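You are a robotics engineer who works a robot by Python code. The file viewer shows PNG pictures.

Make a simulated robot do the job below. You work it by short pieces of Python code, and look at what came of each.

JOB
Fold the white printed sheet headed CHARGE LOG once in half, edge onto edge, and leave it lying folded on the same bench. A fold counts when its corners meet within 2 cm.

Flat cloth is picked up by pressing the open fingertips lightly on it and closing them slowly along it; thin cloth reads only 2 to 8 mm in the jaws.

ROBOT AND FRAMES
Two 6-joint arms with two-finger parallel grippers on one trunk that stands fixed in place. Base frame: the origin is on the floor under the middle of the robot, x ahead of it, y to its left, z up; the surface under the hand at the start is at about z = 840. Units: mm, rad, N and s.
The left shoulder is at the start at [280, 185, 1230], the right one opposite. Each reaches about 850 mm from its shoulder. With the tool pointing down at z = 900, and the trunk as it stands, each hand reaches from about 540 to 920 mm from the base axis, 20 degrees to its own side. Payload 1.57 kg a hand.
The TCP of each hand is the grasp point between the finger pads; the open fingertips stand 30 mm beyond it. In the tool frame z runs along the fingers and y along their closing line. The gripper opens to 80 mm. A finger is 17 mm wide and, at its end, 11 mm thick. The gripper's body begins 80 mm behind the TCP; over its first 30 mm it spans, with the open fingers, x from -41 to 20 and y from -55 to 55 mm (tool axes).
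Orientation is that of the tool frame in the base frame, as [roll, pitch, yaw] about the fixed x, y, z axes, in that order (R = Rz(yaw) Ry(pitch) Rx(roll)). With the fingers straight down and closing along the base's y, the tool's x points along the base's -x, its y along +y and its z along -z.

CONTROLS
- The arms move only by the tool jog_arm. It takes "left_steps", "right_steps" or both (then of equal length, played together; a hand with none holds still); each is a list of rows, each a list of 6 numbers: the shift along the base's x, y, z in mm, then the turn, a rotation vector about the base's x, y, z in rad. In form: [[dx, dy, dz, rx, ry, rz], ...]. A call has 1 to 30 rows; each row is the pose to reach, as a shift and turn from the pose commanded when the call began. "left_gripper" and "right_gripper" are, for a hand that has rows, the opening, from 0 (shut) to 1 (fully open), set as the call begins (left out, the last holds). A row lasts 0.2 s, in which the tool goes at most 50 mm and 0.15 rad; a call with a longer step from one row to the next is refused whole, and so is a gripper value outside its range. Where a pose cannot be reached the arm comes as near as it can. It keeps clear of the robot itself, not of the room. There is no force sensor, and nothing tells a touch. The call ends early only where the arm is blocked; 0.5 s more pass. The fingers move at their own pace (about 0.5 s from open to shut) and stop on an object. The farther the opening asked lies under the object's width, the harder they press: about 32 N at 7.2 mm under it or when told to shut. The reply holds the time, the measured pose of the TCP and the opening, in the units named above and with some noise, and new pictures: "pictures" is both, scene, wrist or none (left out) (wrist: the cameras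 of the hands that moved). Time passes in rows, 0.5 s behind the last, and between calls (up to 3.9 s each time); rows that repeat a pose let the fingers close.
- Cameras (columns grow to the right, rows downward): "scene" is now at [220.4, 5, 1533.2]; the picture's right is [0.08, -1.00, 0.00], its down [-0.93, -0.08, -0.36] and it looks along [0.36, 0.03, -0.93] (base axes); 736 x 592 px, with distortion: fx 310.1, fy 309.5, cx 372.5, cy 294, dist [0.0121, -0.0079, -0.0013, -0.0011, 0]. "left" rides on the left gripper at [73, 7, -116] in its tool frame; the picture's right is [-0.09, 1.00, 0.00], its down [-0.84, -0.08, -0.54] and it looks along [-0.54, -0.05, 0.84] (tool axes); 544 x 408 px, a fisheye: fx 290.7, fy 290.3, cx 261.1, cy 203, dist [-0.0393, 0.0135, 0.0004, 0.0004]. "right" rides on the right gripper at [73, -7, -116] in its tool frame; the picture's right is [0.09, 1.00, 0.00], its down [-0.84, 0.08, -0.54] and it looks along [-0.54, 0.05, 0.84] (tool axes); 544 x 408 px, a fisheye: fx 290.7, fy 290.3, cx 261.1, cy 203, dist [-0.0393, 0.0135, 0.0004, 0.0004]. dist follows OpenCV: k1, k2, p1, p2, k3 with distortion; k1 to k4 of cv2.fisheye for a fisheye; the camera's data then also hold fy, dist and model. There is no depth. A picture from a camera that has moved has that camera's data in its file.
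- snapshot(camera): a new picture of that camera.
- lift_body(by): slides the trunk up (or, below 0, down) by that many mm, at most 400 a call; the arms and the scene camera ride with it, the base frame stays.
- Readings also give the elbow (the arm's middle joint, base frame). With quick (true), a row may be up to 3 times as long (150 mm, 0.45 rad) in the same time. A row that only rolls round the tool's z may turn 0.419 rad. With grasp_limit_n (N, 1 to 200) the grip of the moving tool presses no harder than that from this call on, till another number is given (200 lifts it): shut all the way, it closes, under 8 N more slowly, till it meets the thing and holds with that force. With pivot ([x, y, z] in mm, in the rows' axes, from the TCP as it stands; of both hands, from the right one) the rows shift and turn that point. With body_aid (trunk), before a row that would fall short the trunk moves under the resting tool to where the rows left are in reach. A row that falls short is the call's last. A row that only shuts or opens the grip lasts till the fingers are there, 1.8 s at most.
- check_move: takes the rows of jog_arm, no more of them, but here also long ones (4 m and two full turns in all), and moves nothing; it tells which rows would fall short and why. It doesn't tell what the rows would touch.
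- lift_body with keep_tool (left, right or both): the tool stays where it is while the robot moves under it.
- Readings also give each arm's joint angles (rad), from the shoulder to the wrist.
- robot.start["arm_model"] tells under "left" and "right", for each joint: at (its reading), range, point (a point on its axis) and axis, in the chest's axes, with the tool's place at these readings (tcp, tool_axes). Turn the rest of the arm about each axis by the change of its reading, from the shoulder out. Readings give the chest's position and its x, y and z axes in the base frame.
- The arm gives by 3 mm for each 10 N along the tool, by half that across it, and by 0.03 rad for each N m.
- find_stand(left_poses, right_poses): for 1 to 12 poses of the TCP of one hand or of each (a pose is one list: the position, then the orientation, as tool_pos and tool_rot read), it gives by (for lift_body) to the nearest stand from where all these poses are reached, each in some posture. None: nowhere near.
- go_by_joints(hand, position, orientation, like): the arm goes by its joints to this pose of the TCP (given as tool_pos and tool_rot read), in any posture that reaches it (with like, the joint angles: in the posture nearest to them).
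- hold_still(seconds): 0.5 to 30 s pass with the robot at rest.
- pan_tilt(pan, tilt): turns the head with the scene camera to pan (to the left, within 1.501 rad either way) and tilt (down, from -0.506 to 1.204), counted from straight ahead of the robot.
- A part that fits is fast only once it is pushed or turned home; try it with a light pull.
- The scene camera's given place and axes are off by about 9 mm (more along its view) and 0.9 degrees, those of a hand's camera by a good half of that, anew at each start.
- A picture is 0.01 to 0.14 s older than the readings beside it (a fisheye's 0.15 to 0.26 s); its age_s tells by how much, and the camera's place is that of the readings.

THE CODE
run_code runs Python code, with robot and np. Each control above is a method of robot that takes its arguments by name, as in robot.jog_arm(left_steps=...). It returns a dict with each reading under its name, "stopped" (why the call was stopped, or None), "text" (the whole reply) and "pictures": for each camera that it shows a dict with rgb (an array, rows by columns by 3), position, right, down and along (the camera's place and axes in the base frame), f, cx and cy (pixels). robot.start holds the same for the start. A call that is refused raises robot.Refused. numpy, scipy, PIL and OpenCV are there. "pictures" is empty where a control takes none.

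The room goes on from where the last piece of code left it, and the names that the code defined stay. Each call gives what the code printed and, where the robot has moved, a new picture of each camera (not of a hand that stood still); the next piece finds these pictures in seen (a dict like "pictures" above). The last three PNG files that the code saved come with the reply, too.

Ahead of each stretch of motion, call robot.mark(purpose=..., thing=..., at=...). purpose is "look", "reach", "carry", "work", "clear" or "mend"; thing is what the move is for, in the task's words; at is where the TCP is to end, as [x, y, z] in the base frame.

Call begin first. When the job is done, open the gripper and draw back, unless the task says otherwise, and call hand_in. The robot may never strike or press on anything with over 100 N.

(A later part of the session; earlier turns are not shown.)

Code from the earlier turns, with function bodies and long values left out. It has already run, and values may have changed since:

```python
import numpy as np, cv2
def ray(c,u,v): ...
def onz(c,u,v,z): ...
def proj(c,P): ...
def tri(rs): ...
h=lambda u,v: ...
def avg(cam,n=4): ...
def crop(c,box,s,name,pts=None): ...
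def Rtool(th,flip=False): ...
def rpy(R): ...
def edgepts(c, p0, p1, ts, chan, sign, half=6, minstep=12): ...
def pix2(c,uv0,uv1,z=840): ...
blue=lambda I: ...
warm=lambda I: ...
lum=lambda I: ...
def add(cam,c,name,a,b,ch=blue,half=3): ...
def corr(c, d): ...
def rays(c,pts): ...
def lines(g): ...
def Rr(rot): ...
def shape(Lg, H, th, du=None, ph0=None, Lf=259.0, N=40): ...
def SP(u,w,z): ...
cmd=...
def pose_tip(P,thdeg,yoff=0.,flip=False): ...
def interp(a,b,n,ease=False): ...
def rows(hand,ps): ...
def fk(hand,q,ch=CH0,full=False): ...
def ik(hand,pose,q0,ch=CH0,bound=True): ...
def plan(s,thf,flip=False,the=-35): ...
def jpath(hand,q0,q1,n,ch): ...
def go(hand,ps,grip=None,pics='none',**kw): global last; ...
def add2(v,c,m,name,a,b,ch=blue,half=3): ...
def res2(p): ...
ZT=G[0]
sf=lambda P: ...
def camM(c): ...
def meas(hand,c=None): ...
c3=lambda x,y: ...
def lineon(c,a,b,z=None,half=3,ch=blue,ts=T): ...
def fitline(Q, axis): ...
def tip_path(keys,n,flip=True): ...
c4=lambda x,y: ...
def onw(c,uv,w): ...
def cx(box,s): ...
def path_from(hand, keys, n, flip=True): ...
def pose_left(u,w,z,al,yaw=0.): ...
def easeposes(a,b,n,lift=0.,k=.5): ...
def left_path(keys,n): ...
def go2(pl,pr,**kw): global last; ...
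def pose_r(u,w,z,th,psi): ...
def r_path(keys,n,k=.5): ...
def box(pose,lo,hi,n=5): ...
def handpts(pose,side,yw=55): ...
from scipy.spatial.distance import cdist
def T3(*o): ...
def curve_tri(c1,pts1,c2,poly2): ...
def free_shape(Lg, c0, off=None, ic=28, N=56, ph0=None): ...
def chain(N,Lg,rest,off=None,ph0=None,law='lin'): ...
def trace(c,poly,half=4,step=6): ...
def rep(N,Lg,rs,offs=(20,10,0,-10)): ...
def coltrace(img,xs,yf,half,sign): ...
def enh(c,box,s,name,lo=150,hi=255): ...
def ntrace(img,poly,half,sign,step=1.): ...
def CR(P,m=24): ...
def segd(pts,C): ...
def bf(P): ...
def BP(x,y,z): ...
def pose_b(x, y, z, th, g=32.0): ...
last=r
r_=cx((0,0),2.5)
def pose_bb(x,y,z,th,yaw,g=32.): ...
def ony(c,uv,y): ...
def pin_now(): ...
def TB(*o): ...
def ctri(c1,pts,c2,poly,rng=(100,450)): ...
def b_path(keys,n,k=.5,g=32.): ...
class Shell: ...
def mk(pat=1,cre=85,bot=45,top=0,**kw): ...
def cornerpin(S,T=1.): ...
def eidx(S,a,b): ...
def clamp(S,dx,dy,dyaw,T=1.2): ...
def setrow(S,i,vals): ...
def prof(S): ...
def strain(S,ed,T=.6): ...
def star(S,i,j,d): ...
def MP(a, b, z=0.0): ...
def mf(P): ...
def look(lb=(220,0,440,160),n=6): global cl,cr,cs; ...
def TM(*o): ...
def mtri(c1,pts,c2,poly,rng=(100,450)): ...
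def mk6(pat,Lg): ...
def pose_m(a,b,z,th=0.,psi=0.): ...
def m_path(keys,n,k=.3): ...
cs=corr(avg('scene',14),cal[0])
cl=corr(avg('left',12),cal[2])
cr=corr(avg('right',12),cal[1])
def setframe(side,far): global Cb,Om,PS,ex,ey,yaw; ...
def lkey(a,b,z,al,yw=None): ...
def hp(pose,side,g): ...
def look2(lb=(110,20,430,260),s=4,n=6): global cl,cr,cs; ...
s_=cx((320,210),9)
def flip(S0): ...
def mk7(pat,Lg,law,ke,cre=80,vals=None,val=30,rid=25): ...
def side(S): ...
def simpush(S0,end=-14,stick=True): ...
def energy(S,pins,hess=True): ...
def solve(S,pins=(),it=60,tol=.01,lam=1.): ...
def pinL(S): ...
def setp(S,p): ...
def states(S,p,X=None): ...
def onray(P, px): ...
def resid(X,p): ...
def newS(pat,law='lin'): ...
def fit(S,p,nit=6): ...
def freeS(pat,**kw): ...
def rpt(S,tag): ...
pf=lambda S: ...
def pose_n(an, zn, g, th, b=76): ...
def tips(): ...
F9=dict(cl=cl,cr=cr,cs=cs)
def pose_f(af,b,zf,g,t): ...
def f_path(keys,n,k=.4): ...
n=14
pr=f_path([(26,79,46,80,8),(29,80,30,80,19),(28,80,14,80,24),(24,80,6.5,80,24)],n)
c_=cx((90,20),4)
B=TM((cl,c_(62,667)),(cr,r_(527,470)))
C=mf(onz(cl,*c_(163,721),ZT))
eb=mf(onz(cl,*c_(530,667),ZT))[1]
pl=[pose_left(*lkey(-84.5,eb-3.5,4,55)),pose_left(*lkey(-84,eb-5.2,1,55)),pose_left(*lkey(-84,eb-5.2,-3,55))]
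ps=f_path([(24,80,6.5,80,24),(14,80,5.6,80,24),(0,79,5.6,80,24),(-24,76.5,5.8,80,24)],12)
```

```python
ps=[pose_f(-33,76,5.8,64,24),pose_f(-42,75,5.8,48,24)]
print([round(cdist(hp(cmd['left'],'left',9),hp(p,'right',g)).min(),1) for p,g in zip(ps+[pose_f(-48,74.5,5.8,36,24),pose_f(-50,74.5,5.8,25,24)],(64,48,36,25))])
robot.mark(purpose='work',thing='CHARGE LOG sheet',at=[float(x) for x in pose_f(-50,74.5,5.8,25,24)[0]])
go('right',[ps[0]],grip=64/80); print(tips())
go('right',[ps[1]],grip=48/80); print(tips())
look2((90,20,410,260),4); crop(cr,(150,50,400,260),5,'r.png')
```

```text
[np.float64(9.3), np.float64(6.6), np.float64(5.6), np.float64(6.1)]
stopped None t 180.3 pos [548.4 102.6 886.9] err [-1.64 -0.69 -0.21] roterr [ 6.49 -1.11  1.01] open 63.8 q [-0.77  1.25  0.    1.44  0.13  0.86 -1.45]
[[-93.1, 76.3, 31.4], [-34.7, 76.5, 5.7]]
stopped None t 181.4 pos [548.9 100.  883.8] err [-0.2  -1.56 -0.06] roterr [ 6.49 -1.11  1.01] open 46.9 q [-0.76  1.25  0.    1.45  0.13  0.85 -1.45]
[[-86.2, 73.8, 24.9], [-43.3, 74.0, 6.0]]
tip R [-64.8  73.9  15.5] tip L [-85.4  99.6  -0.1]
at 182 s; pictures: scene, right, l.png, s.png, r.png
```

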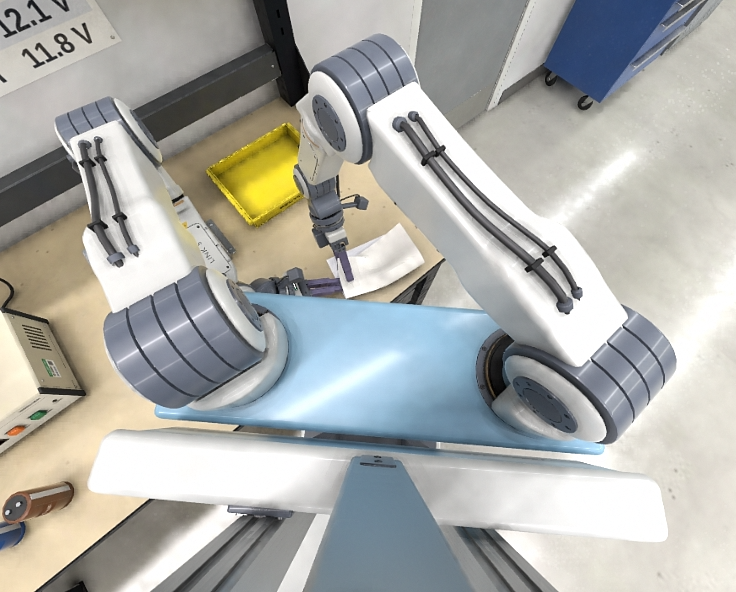

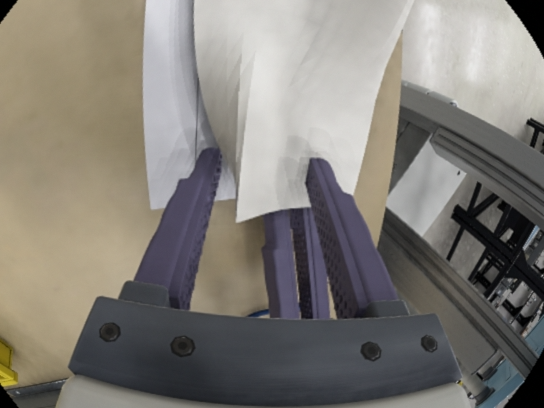

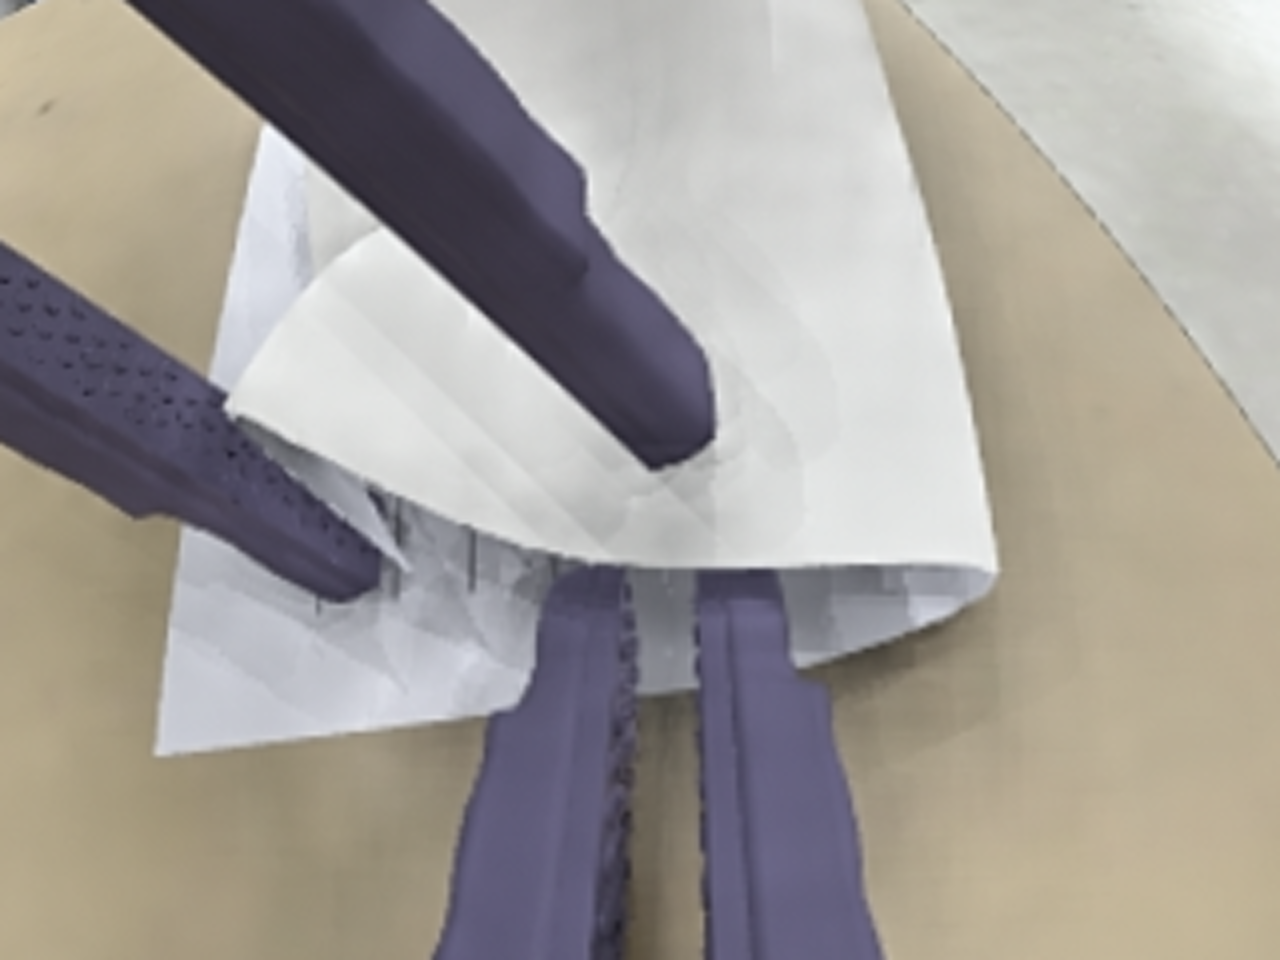

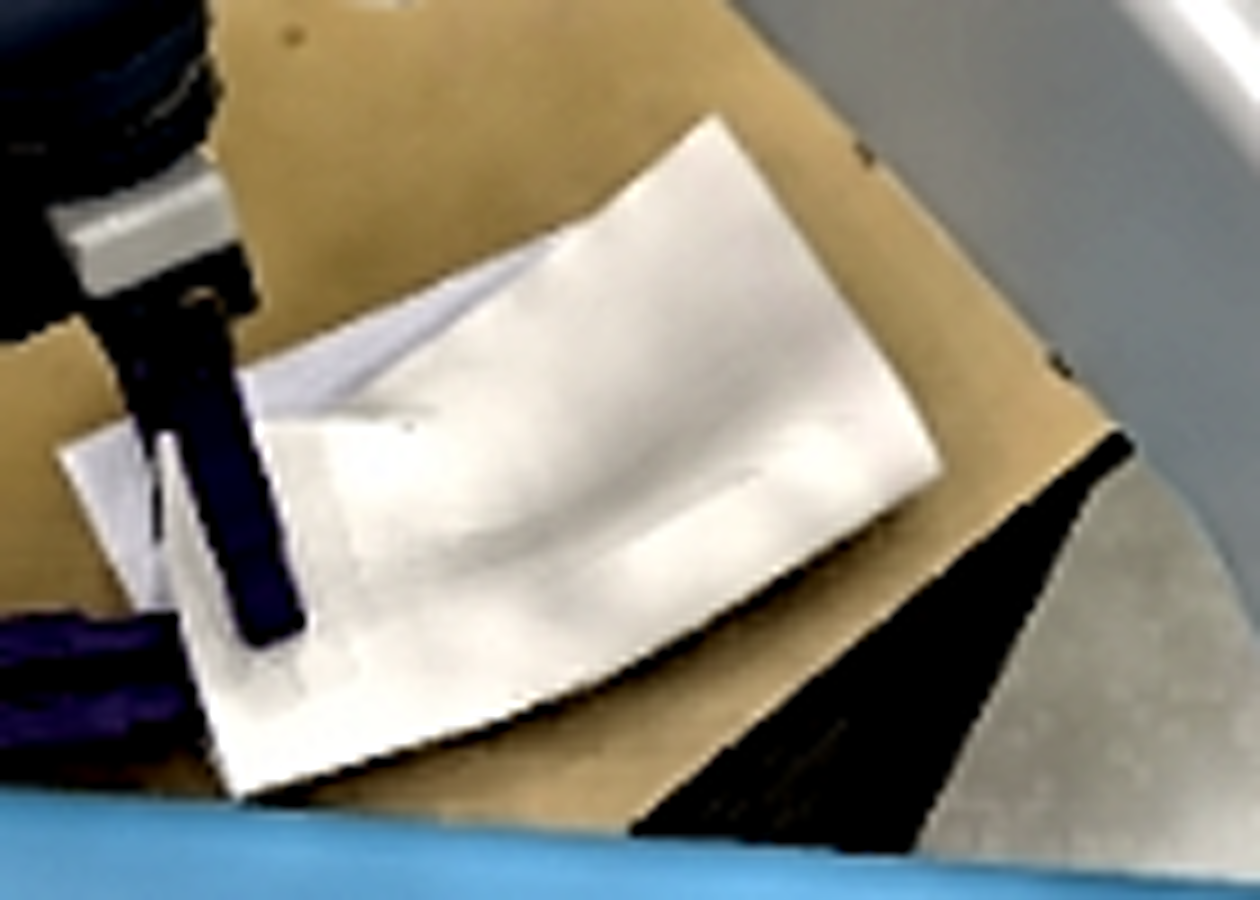

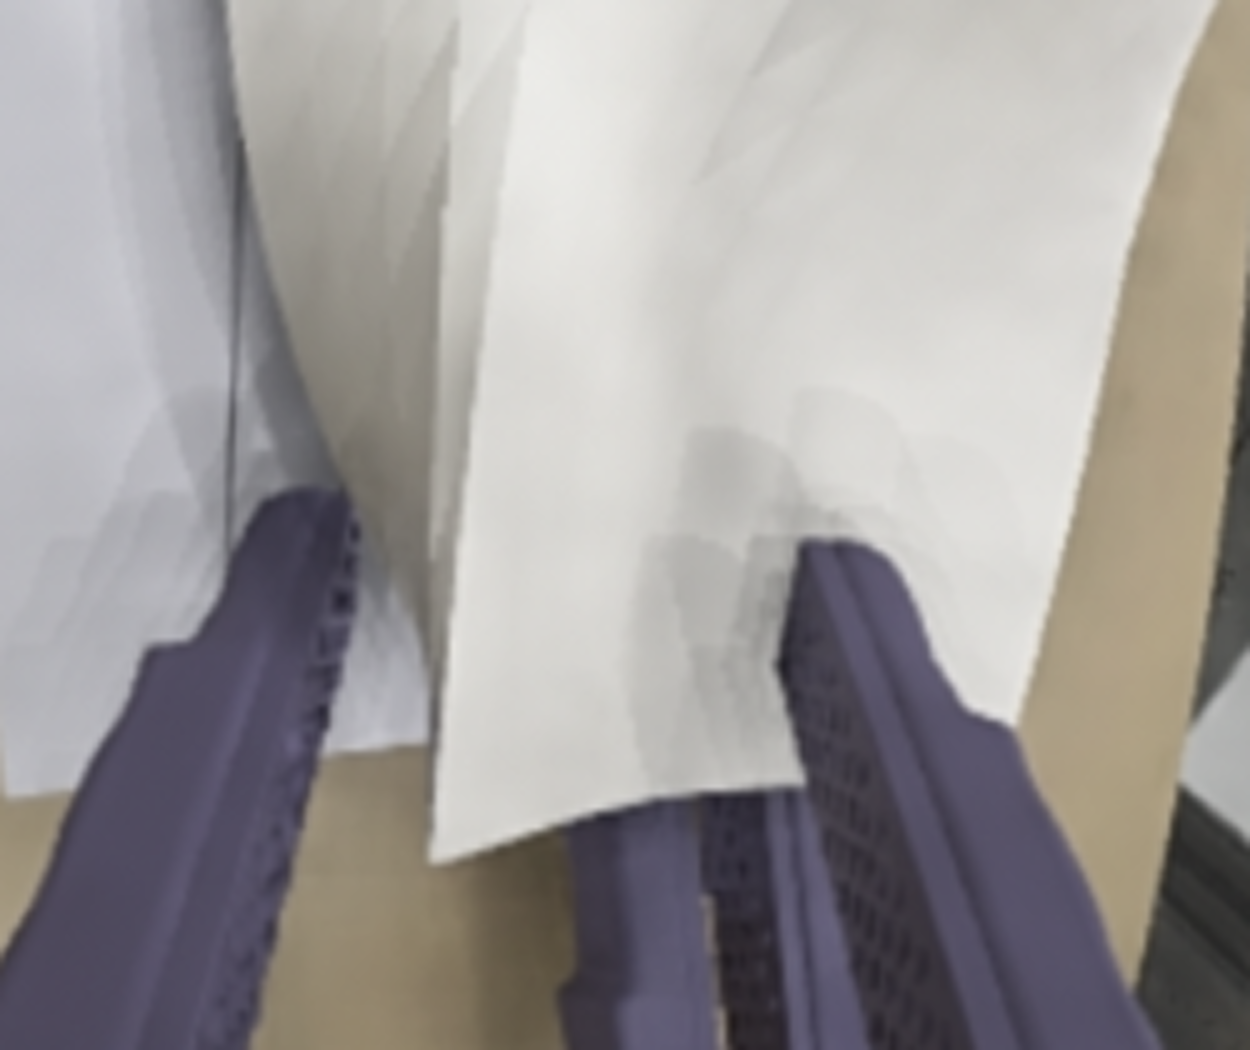

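```python
b_=cx((150,50),5)
S1=TM((cl,c_(226,408)),(cr,b_(430,865))); print('S1',S1)
print('side',mtri(cl,[c_(*p) for p in [(310,455),(400,500),(480,530),(560,555),(640,567),(720,568)]],cr,[b_(430,865),b_(560,822),b_(660,798),b_(805,785),b_(900,780)]))
for z in (2,6,10,14,18): 
    P=mf(onz(cl,*c_(405,570),ZT+z)); print(z,P.round(1),np.linalg.norm(P-S1[0]).round(1))
print('crease',TM((cl,c_(997,572)),(cs,s_(233,800))))
F10=dict(cl=cl,cr=cr,cs=cs)
crop(cl,(130,95,230,185),12,'a.png')
```

```text
S1 (array([-35.1,  83.5,  49.1]), [0.1, 0.1])
side [[-44.3, 88.0, 42.2], [-54.2, 92.3, 35.4], [-63.3, 95.4, 30.6], [-72.7, 98.1, 26.6], [-82.4, 100.4, 25.0], [-92.3, 101.6, 24.5]]
2 [-44.4  81.4   2. ] 48.1
6 [-45.7  84.    6. ] 44.4
10 [-47.   86.5  10. ] 41.0
14 [-48.3  89.1  14. ] 37.9
18 [-49.6  91.6  18. ] 35.3
crease (array([-127.6,  104.7,   21.1]), [0.2, 0.2])
at 182 s; pictures: a.png
```

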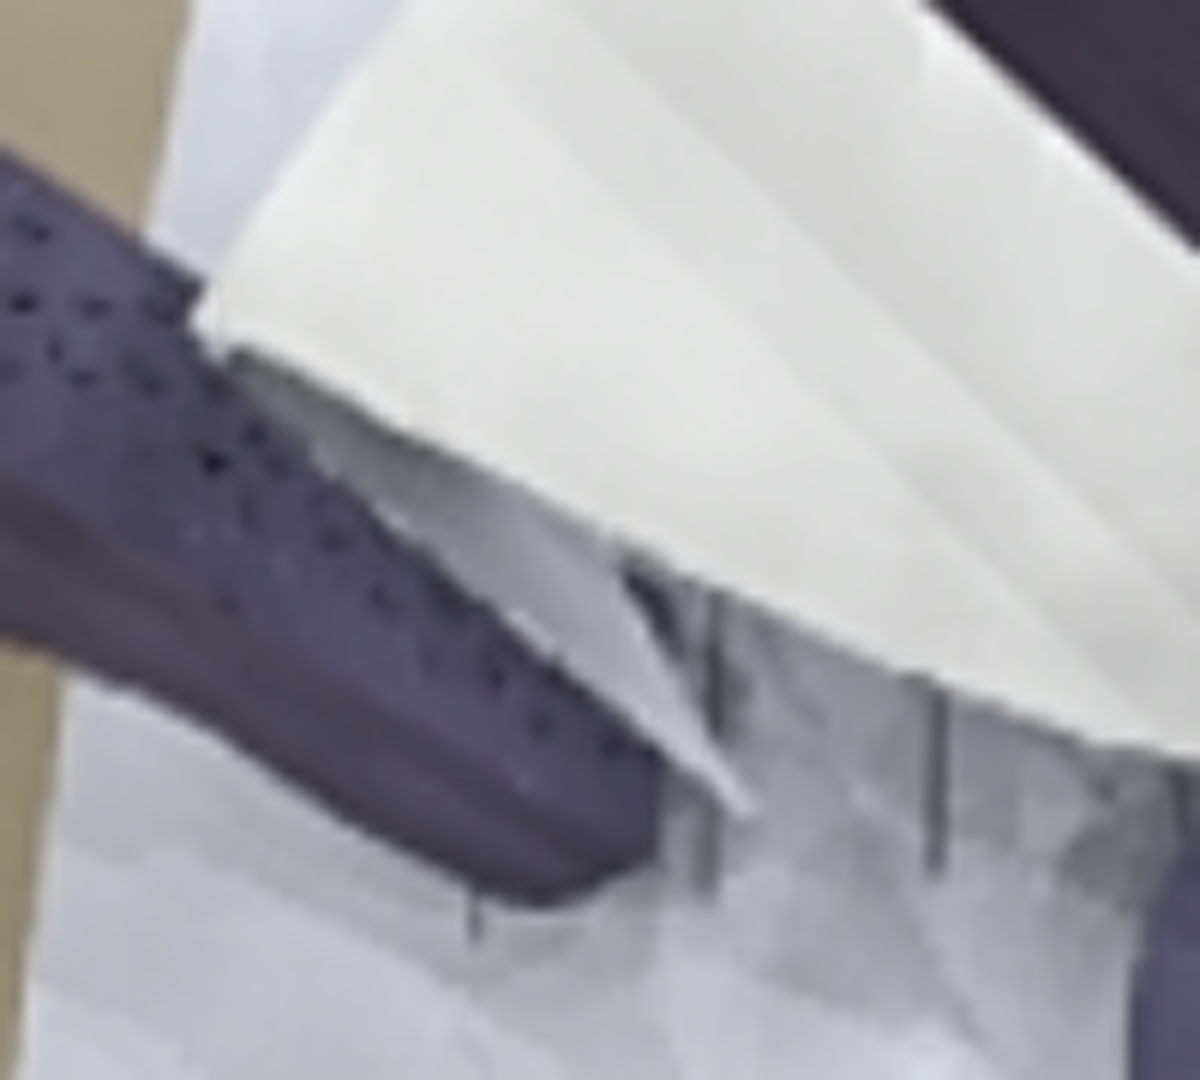

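```python
robot.mark(purpose='clear',thing='CHARGE LOG sheet',at=[float(x) for x in pose_f(30,80,8,80,24)[0]])
# the centre rises first so the opening far finger stays off the bench
go('right',[pose_f(-36,75.5,7.5,60,24)],grip=52/80); print(tips())
go('right',[pose_f(-25,76,9,80,24)],grip=66/80); print(tips())
ps=[pose_f(a,76.5,7,80,24) for a in (-20,-15,-10)]
go('right',ps,grip=1.); print(tips())
look2((90,20,410,260),4)
```

```text
stopped None t 182.3 pos [549.3 102.2 888.6] err [ 0.01 -0.06  0.6 ] roterr [ 6.49 -1.11  1.01] open 51.6 q [-0.76  1.24  0.    1.45  0.13  0.86 -1.45]
[[-86.9, 75.5, 30.6], [-39.7, 75.6, 9.9]]
stopped None t 183.2 pos [549.8 102.3 893.2] err [-0.83 -1.35 -0.36] roterr [ 6.49 -1.1   3.01] open 65.7 q [-0.76  1.23  0.    1.45  0.12  0.87 -1.45]
[[-92.9, 75.2, 38.1], [-32.8, 75.5, 11.6]]
stopped None t 184.4 pos [563.2 111.6 890.9] err [-0.05 -0.17 -0.66] roterr [ 6.49 -1.11  1.01] open 79.8 q [-0.76  1.26  0.    1.36  0.12  0.92 -1.44]
[[-83.1, 76.4, 38.6], [-10.0, 76.6, 6.5]]
tip R [-46.6  76.5  22.6] tip L [-85.4  99.6  -0.1]
at 184 s; pictures: scene, right, r.png, l.png, s.png
```

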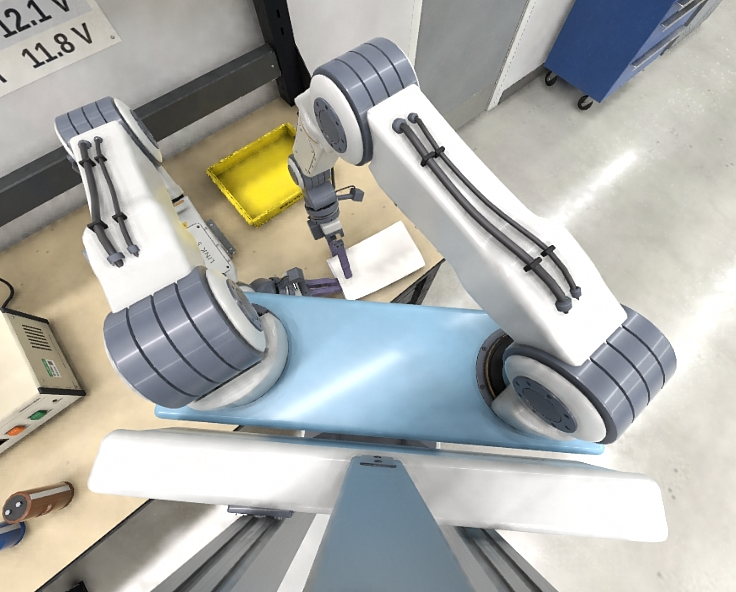

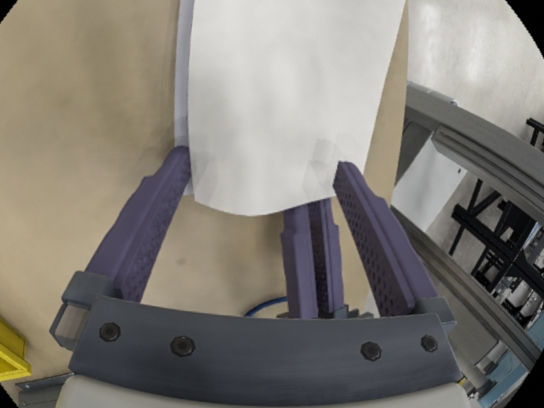

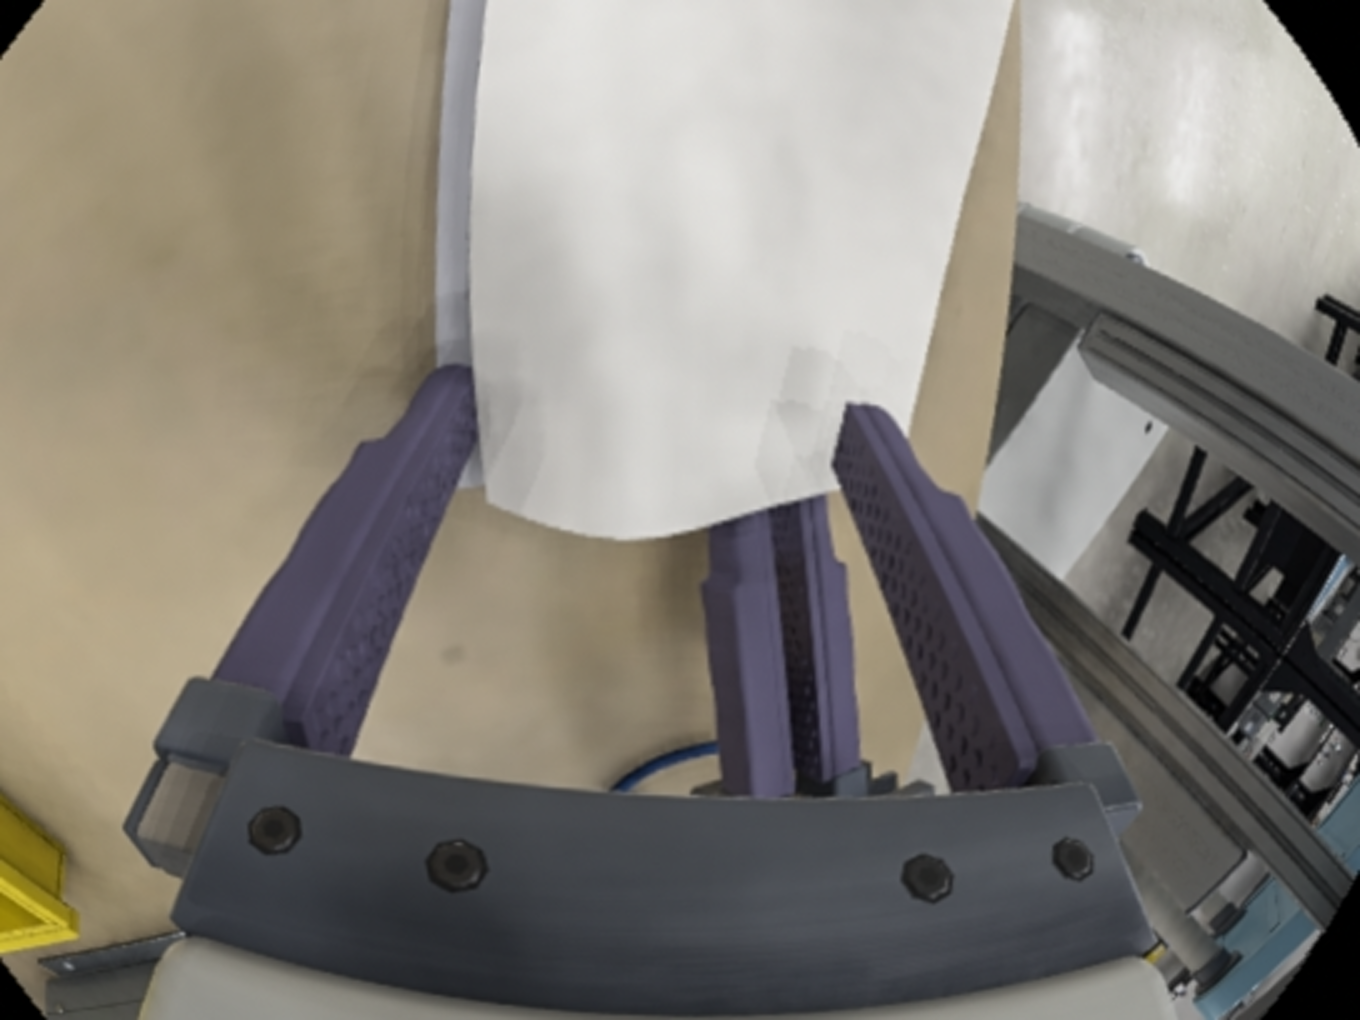

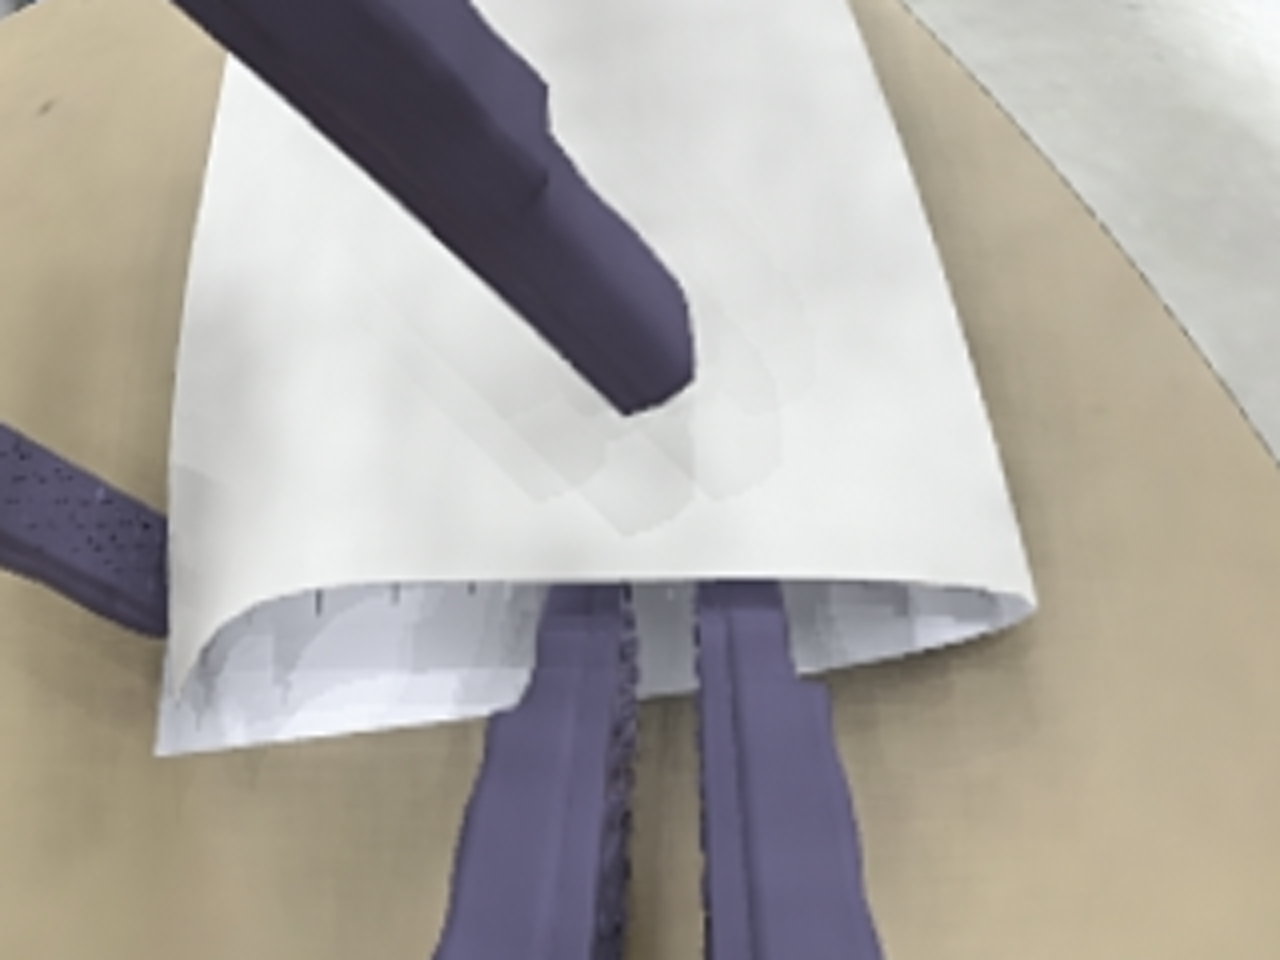

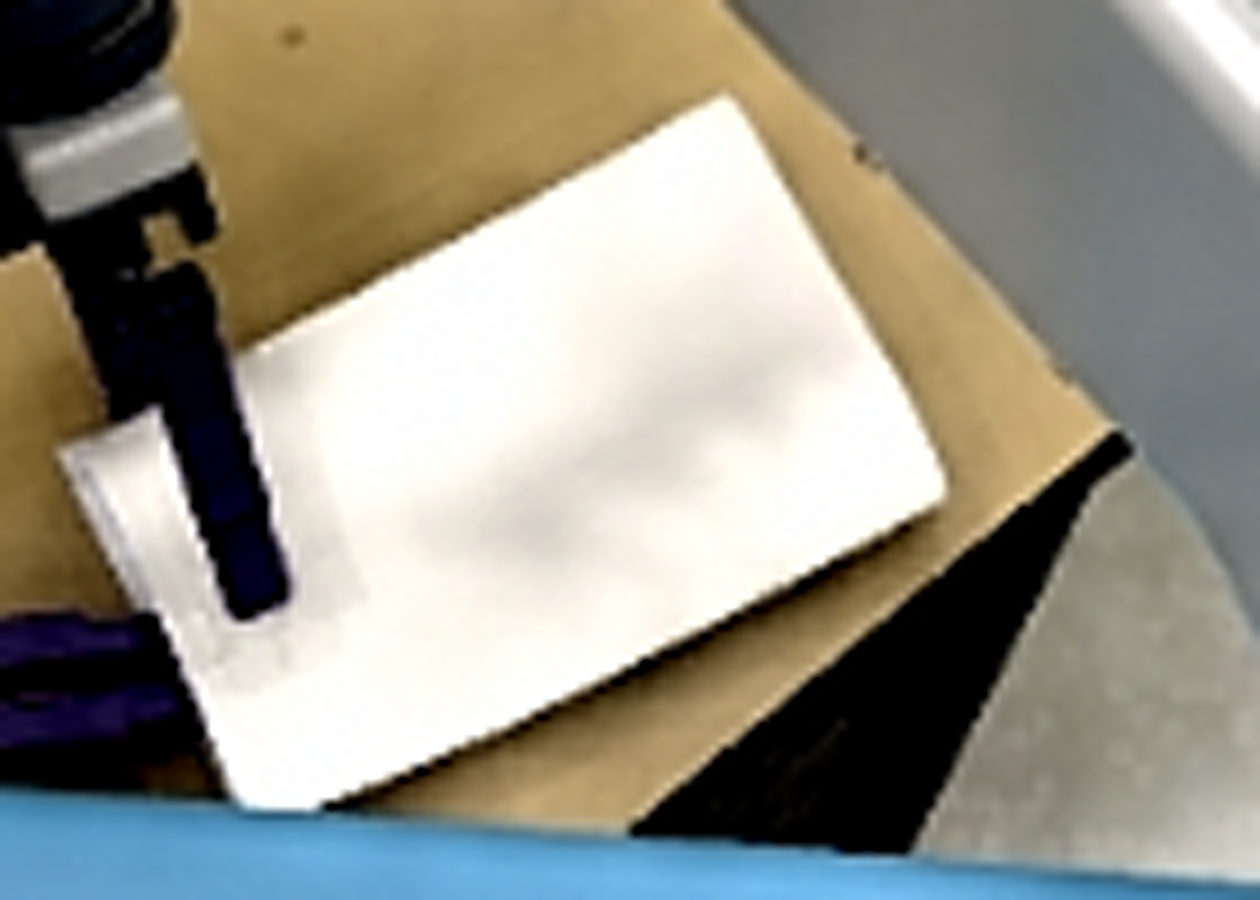

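```python
ps=f_path([(-10,76.5,7,80,24),(10,77,7,80,24),(30,77,9,80,24)],10)
go('right',ps); print(tips())
look2((90,20,410,260),4)
```

```text
stopped None t 186.8 pos [595.2 132.1 892.2] err [-2.13 -0.62 -1.36] roterr [5.46 0.61 3.02] open 79.7 q [-0.74  1.35  0.    1.12  0.1   1.08 -1.43]
[[-45.1, 77.5, 40.0], [27.8, 77.8, 7.8]]
tip R [-8.6 77.7 23.9] tip L [-85.4  99.6  -0.1]
at 187 s; pictures: scene, right, r.png, l.png, s.png
```

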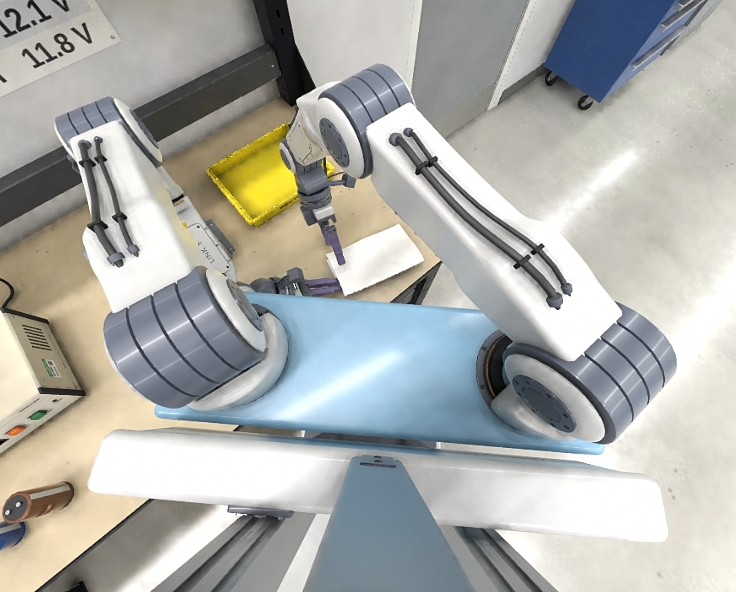

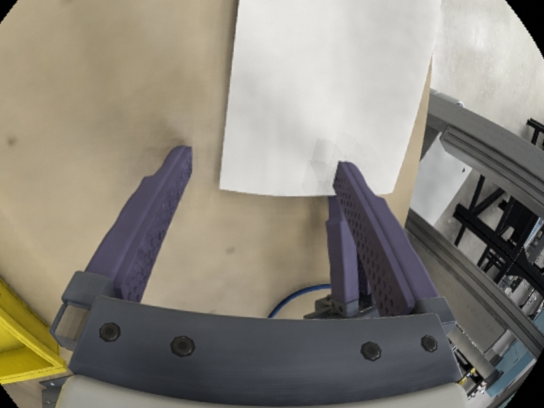

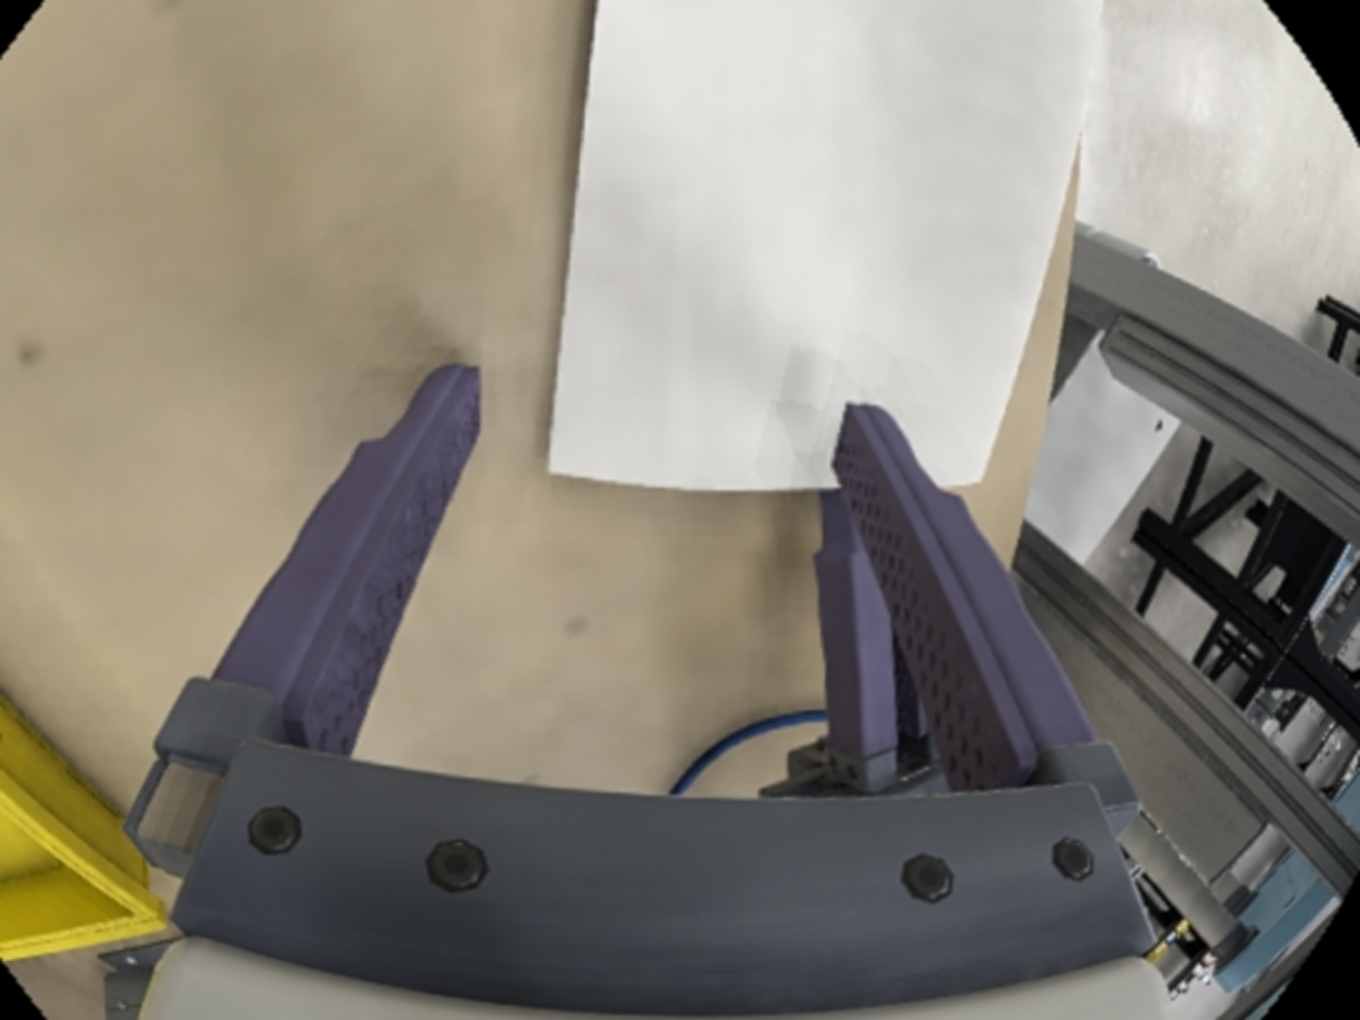

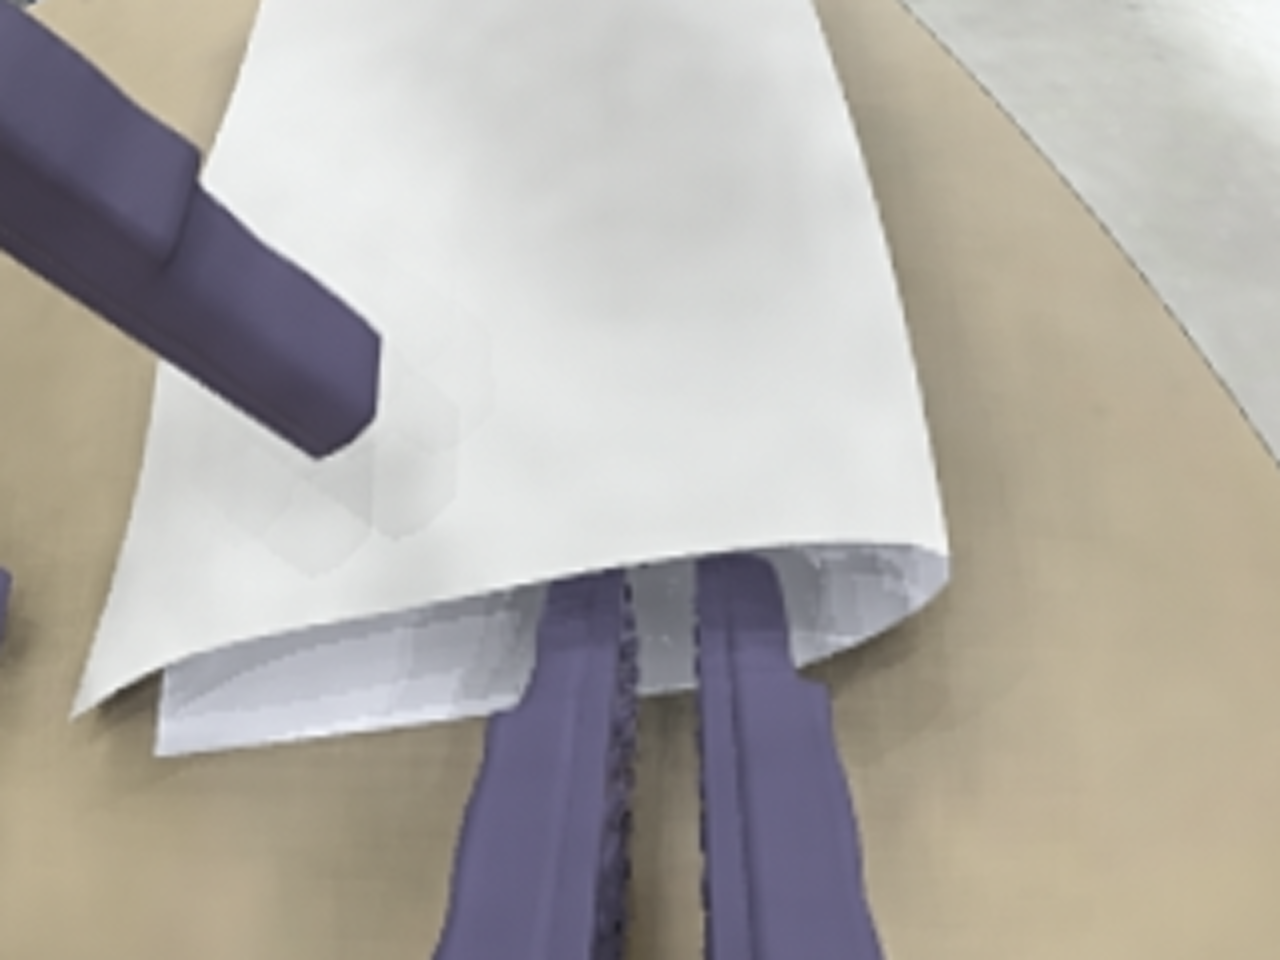

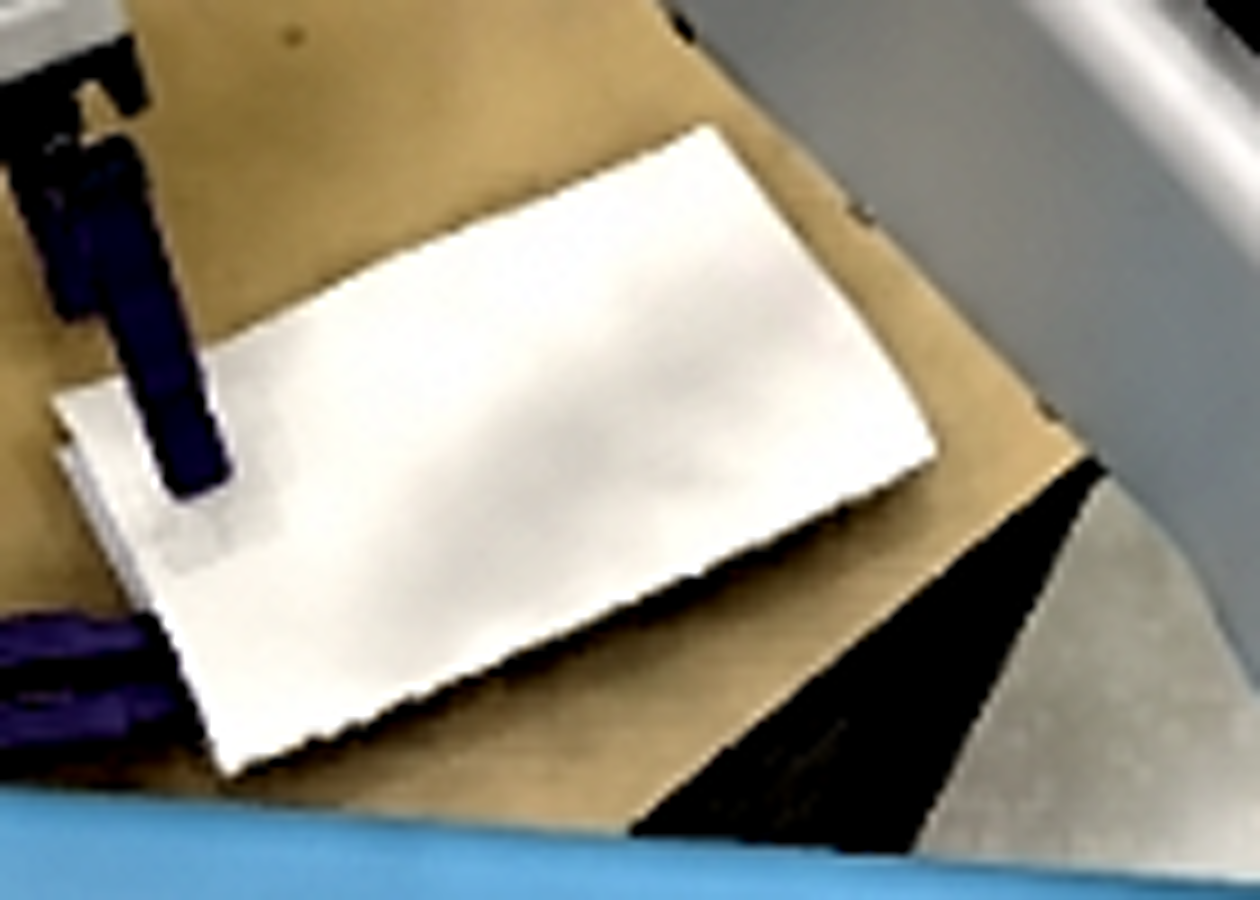

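```python
B=TM((cl,c_(69,722)),(cr,r_(548,472))); C=mf(onz(cl,*c_(154,757),ZT)); print('B',B,'C',C.round(1),(B[0]-C).round(1),np.linalg.norm(B[0]-C))
print('side',mtri(cl,[c_(*p) for p in [(110,692),(163,666),(230,645),(330,622),(450,599),(540,581),(640,562)]],cr,[r_(548,472),r_(600,482),r_(680,489),r_(760,490),r_(838,488),r_(930,485),r_(982,482)]))
print('crease',TM((cl,c_(948,555)),(cr,r_(982,482))))
import sys
im=cl['rgb']; crop(cl,(60,0,400,230),4,'c.png')
F11=dict(cl=cl,cr=cr,cs=cs)
```

```text
B (array([ 12.7, 101.1,   5.2]), [0.1, 0.1]) C [ -1.7 106.7   0. ] [14.4 -5.6  5.2] 16.272007062922324
side [[-0.6, 101.4, 13.5], [-13.2, 101.6, 19.0], [-25.8, 102.0, 22.6], [-41.9, 102.6, 25.6], [-58.8, 103.2, 28.0], [-70.6, 103.5, 29.9], [-83.0, 103.9, 31.9]]
crease (array([-119.3,  107.5,   32.5]), [0.4, 0.4])
at 187 s; pictures: c.png
```

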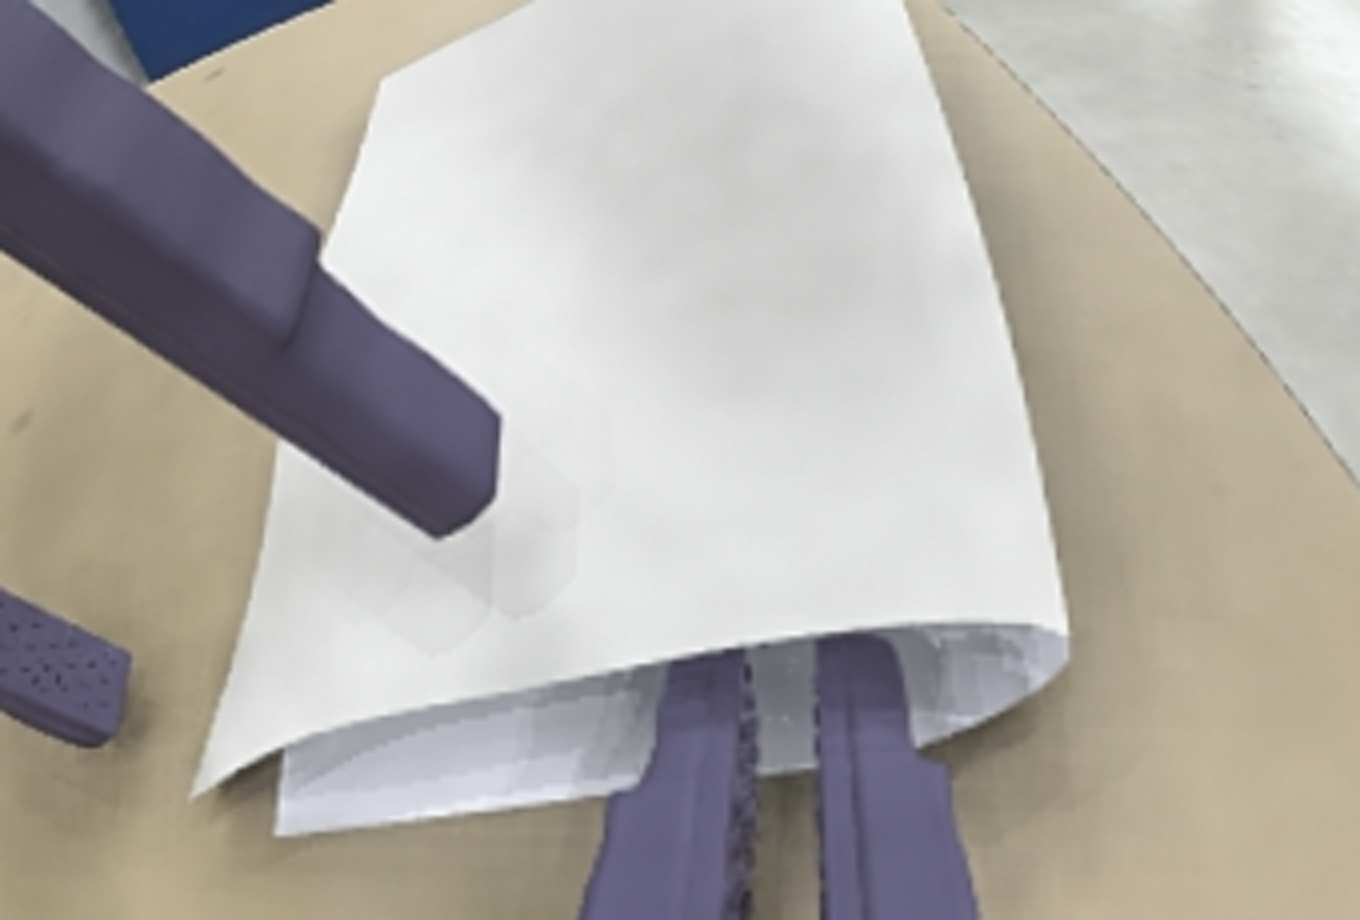

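```python
d_=cx((60,0),4)
print('A',TM((cl,d_(381,78)),(cs,s_(708,122))),'B',TM((cl,c_(69,722)),(cs,s_(50,397))),'C',TM((cl,c_(154,757)),(cs,s_(57,453))))
# lower far edge in the tuck pictures
I=F10['cl']['rgb'].astype(float); e=ntrace(I[...,2],[c_(156,750),c_(167,650),c_(181,535)],2.5,1,step=4); e2=ntrace(I[...,2],[c_(212,370),c_(236,245),c_(260,135)],2.5,1,step=3)
P=np.array([mf(onz(F10['cl'],*p,ZT)) for p in np.vstack([e,e2])]); k=np.polyfit(P[:,1],P[:,0],1); print('left cam',k,P[[0,-1]].round(1),'D a',np.polyval(k,-109))
I=F10['cs']['rgb'].astype(float); e=ntrace(I[...,2],[s_(255,368),s_(400,302),s_(560,230)],2.,1,step=2)
P=np.array([mf(onz(F10['cs'],*p,ZT)) for p in e]); print('scene',P[[0,len(P)//2,-1]].round(1),mf(onz(F10['cs'],*s_(57,453),ZT)).round(1))
for z in (0,5,10,15,20): print(z,'left',mf(onz(cl,*d_(381,78),ZT+z)).round(1),'scene',mf(onz(cs,*s_(708,122),ZT+z)).round(1))
for z in (0,5,10,15): print('F9',z,'left',mf(onz(F9['cl'],*(0,0),ZT+z)).round(1) if 0 else '', 'scene',mf(onz(F9['cs'],*s_(720,140),ZT+z)).round(1))
crop(F9['cl'],(150,0,370,150),6,'a.png'); enh(cs,(380,212,430,272),20,'b.png',60,255)
```

```text
A (array([  10.7, -114.7,    3. ]), [0.2, 0.2]) B (array([15.6, 98.6,  0.5]), [0.4, 0.4]) C (array([  2.3, 103.4,  -7.4]), [0.5, 0.5])
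left cam [-0.01 -1.35] [[ -1.8 104.2   0. ]
 [ -0.6 -41.4   0. ]] D a -0.7653742644520487
scene [[ -1.2  36.    0. ]
 [ -1.4  -6.7   0. ]
 [ -0.6 -50.3   0. ]] [ -2.  103.8   0. ]
0 left [  12.6 -120.6    0. ] scene [  12.5 -115.9    0. ]
5 left [   9.1 -110.7    5. ] scene [   9.8 -114.     5. ]
10 left [   5.6 -100.8   10. ] scene [   7.1 -112.1   10. ]
15 left [  2.1 -90.8  15. ] scene [   4.4 -110.2   15. ]
20 left [ -1.4 -80.9  20. ] scene [   1.8 -108.3   20. ]
F9 0 left  scene [   5.3 -116.2    0. ]
F9 5 left  scene [   2.7 -114.3    5. ]
F9 10 left  scene [   0.1 -112.4   10. ]
F9 15 left  scene [  -2.5 -110.4   15. ]
at 187 s; pictures: a.png, b.png
```

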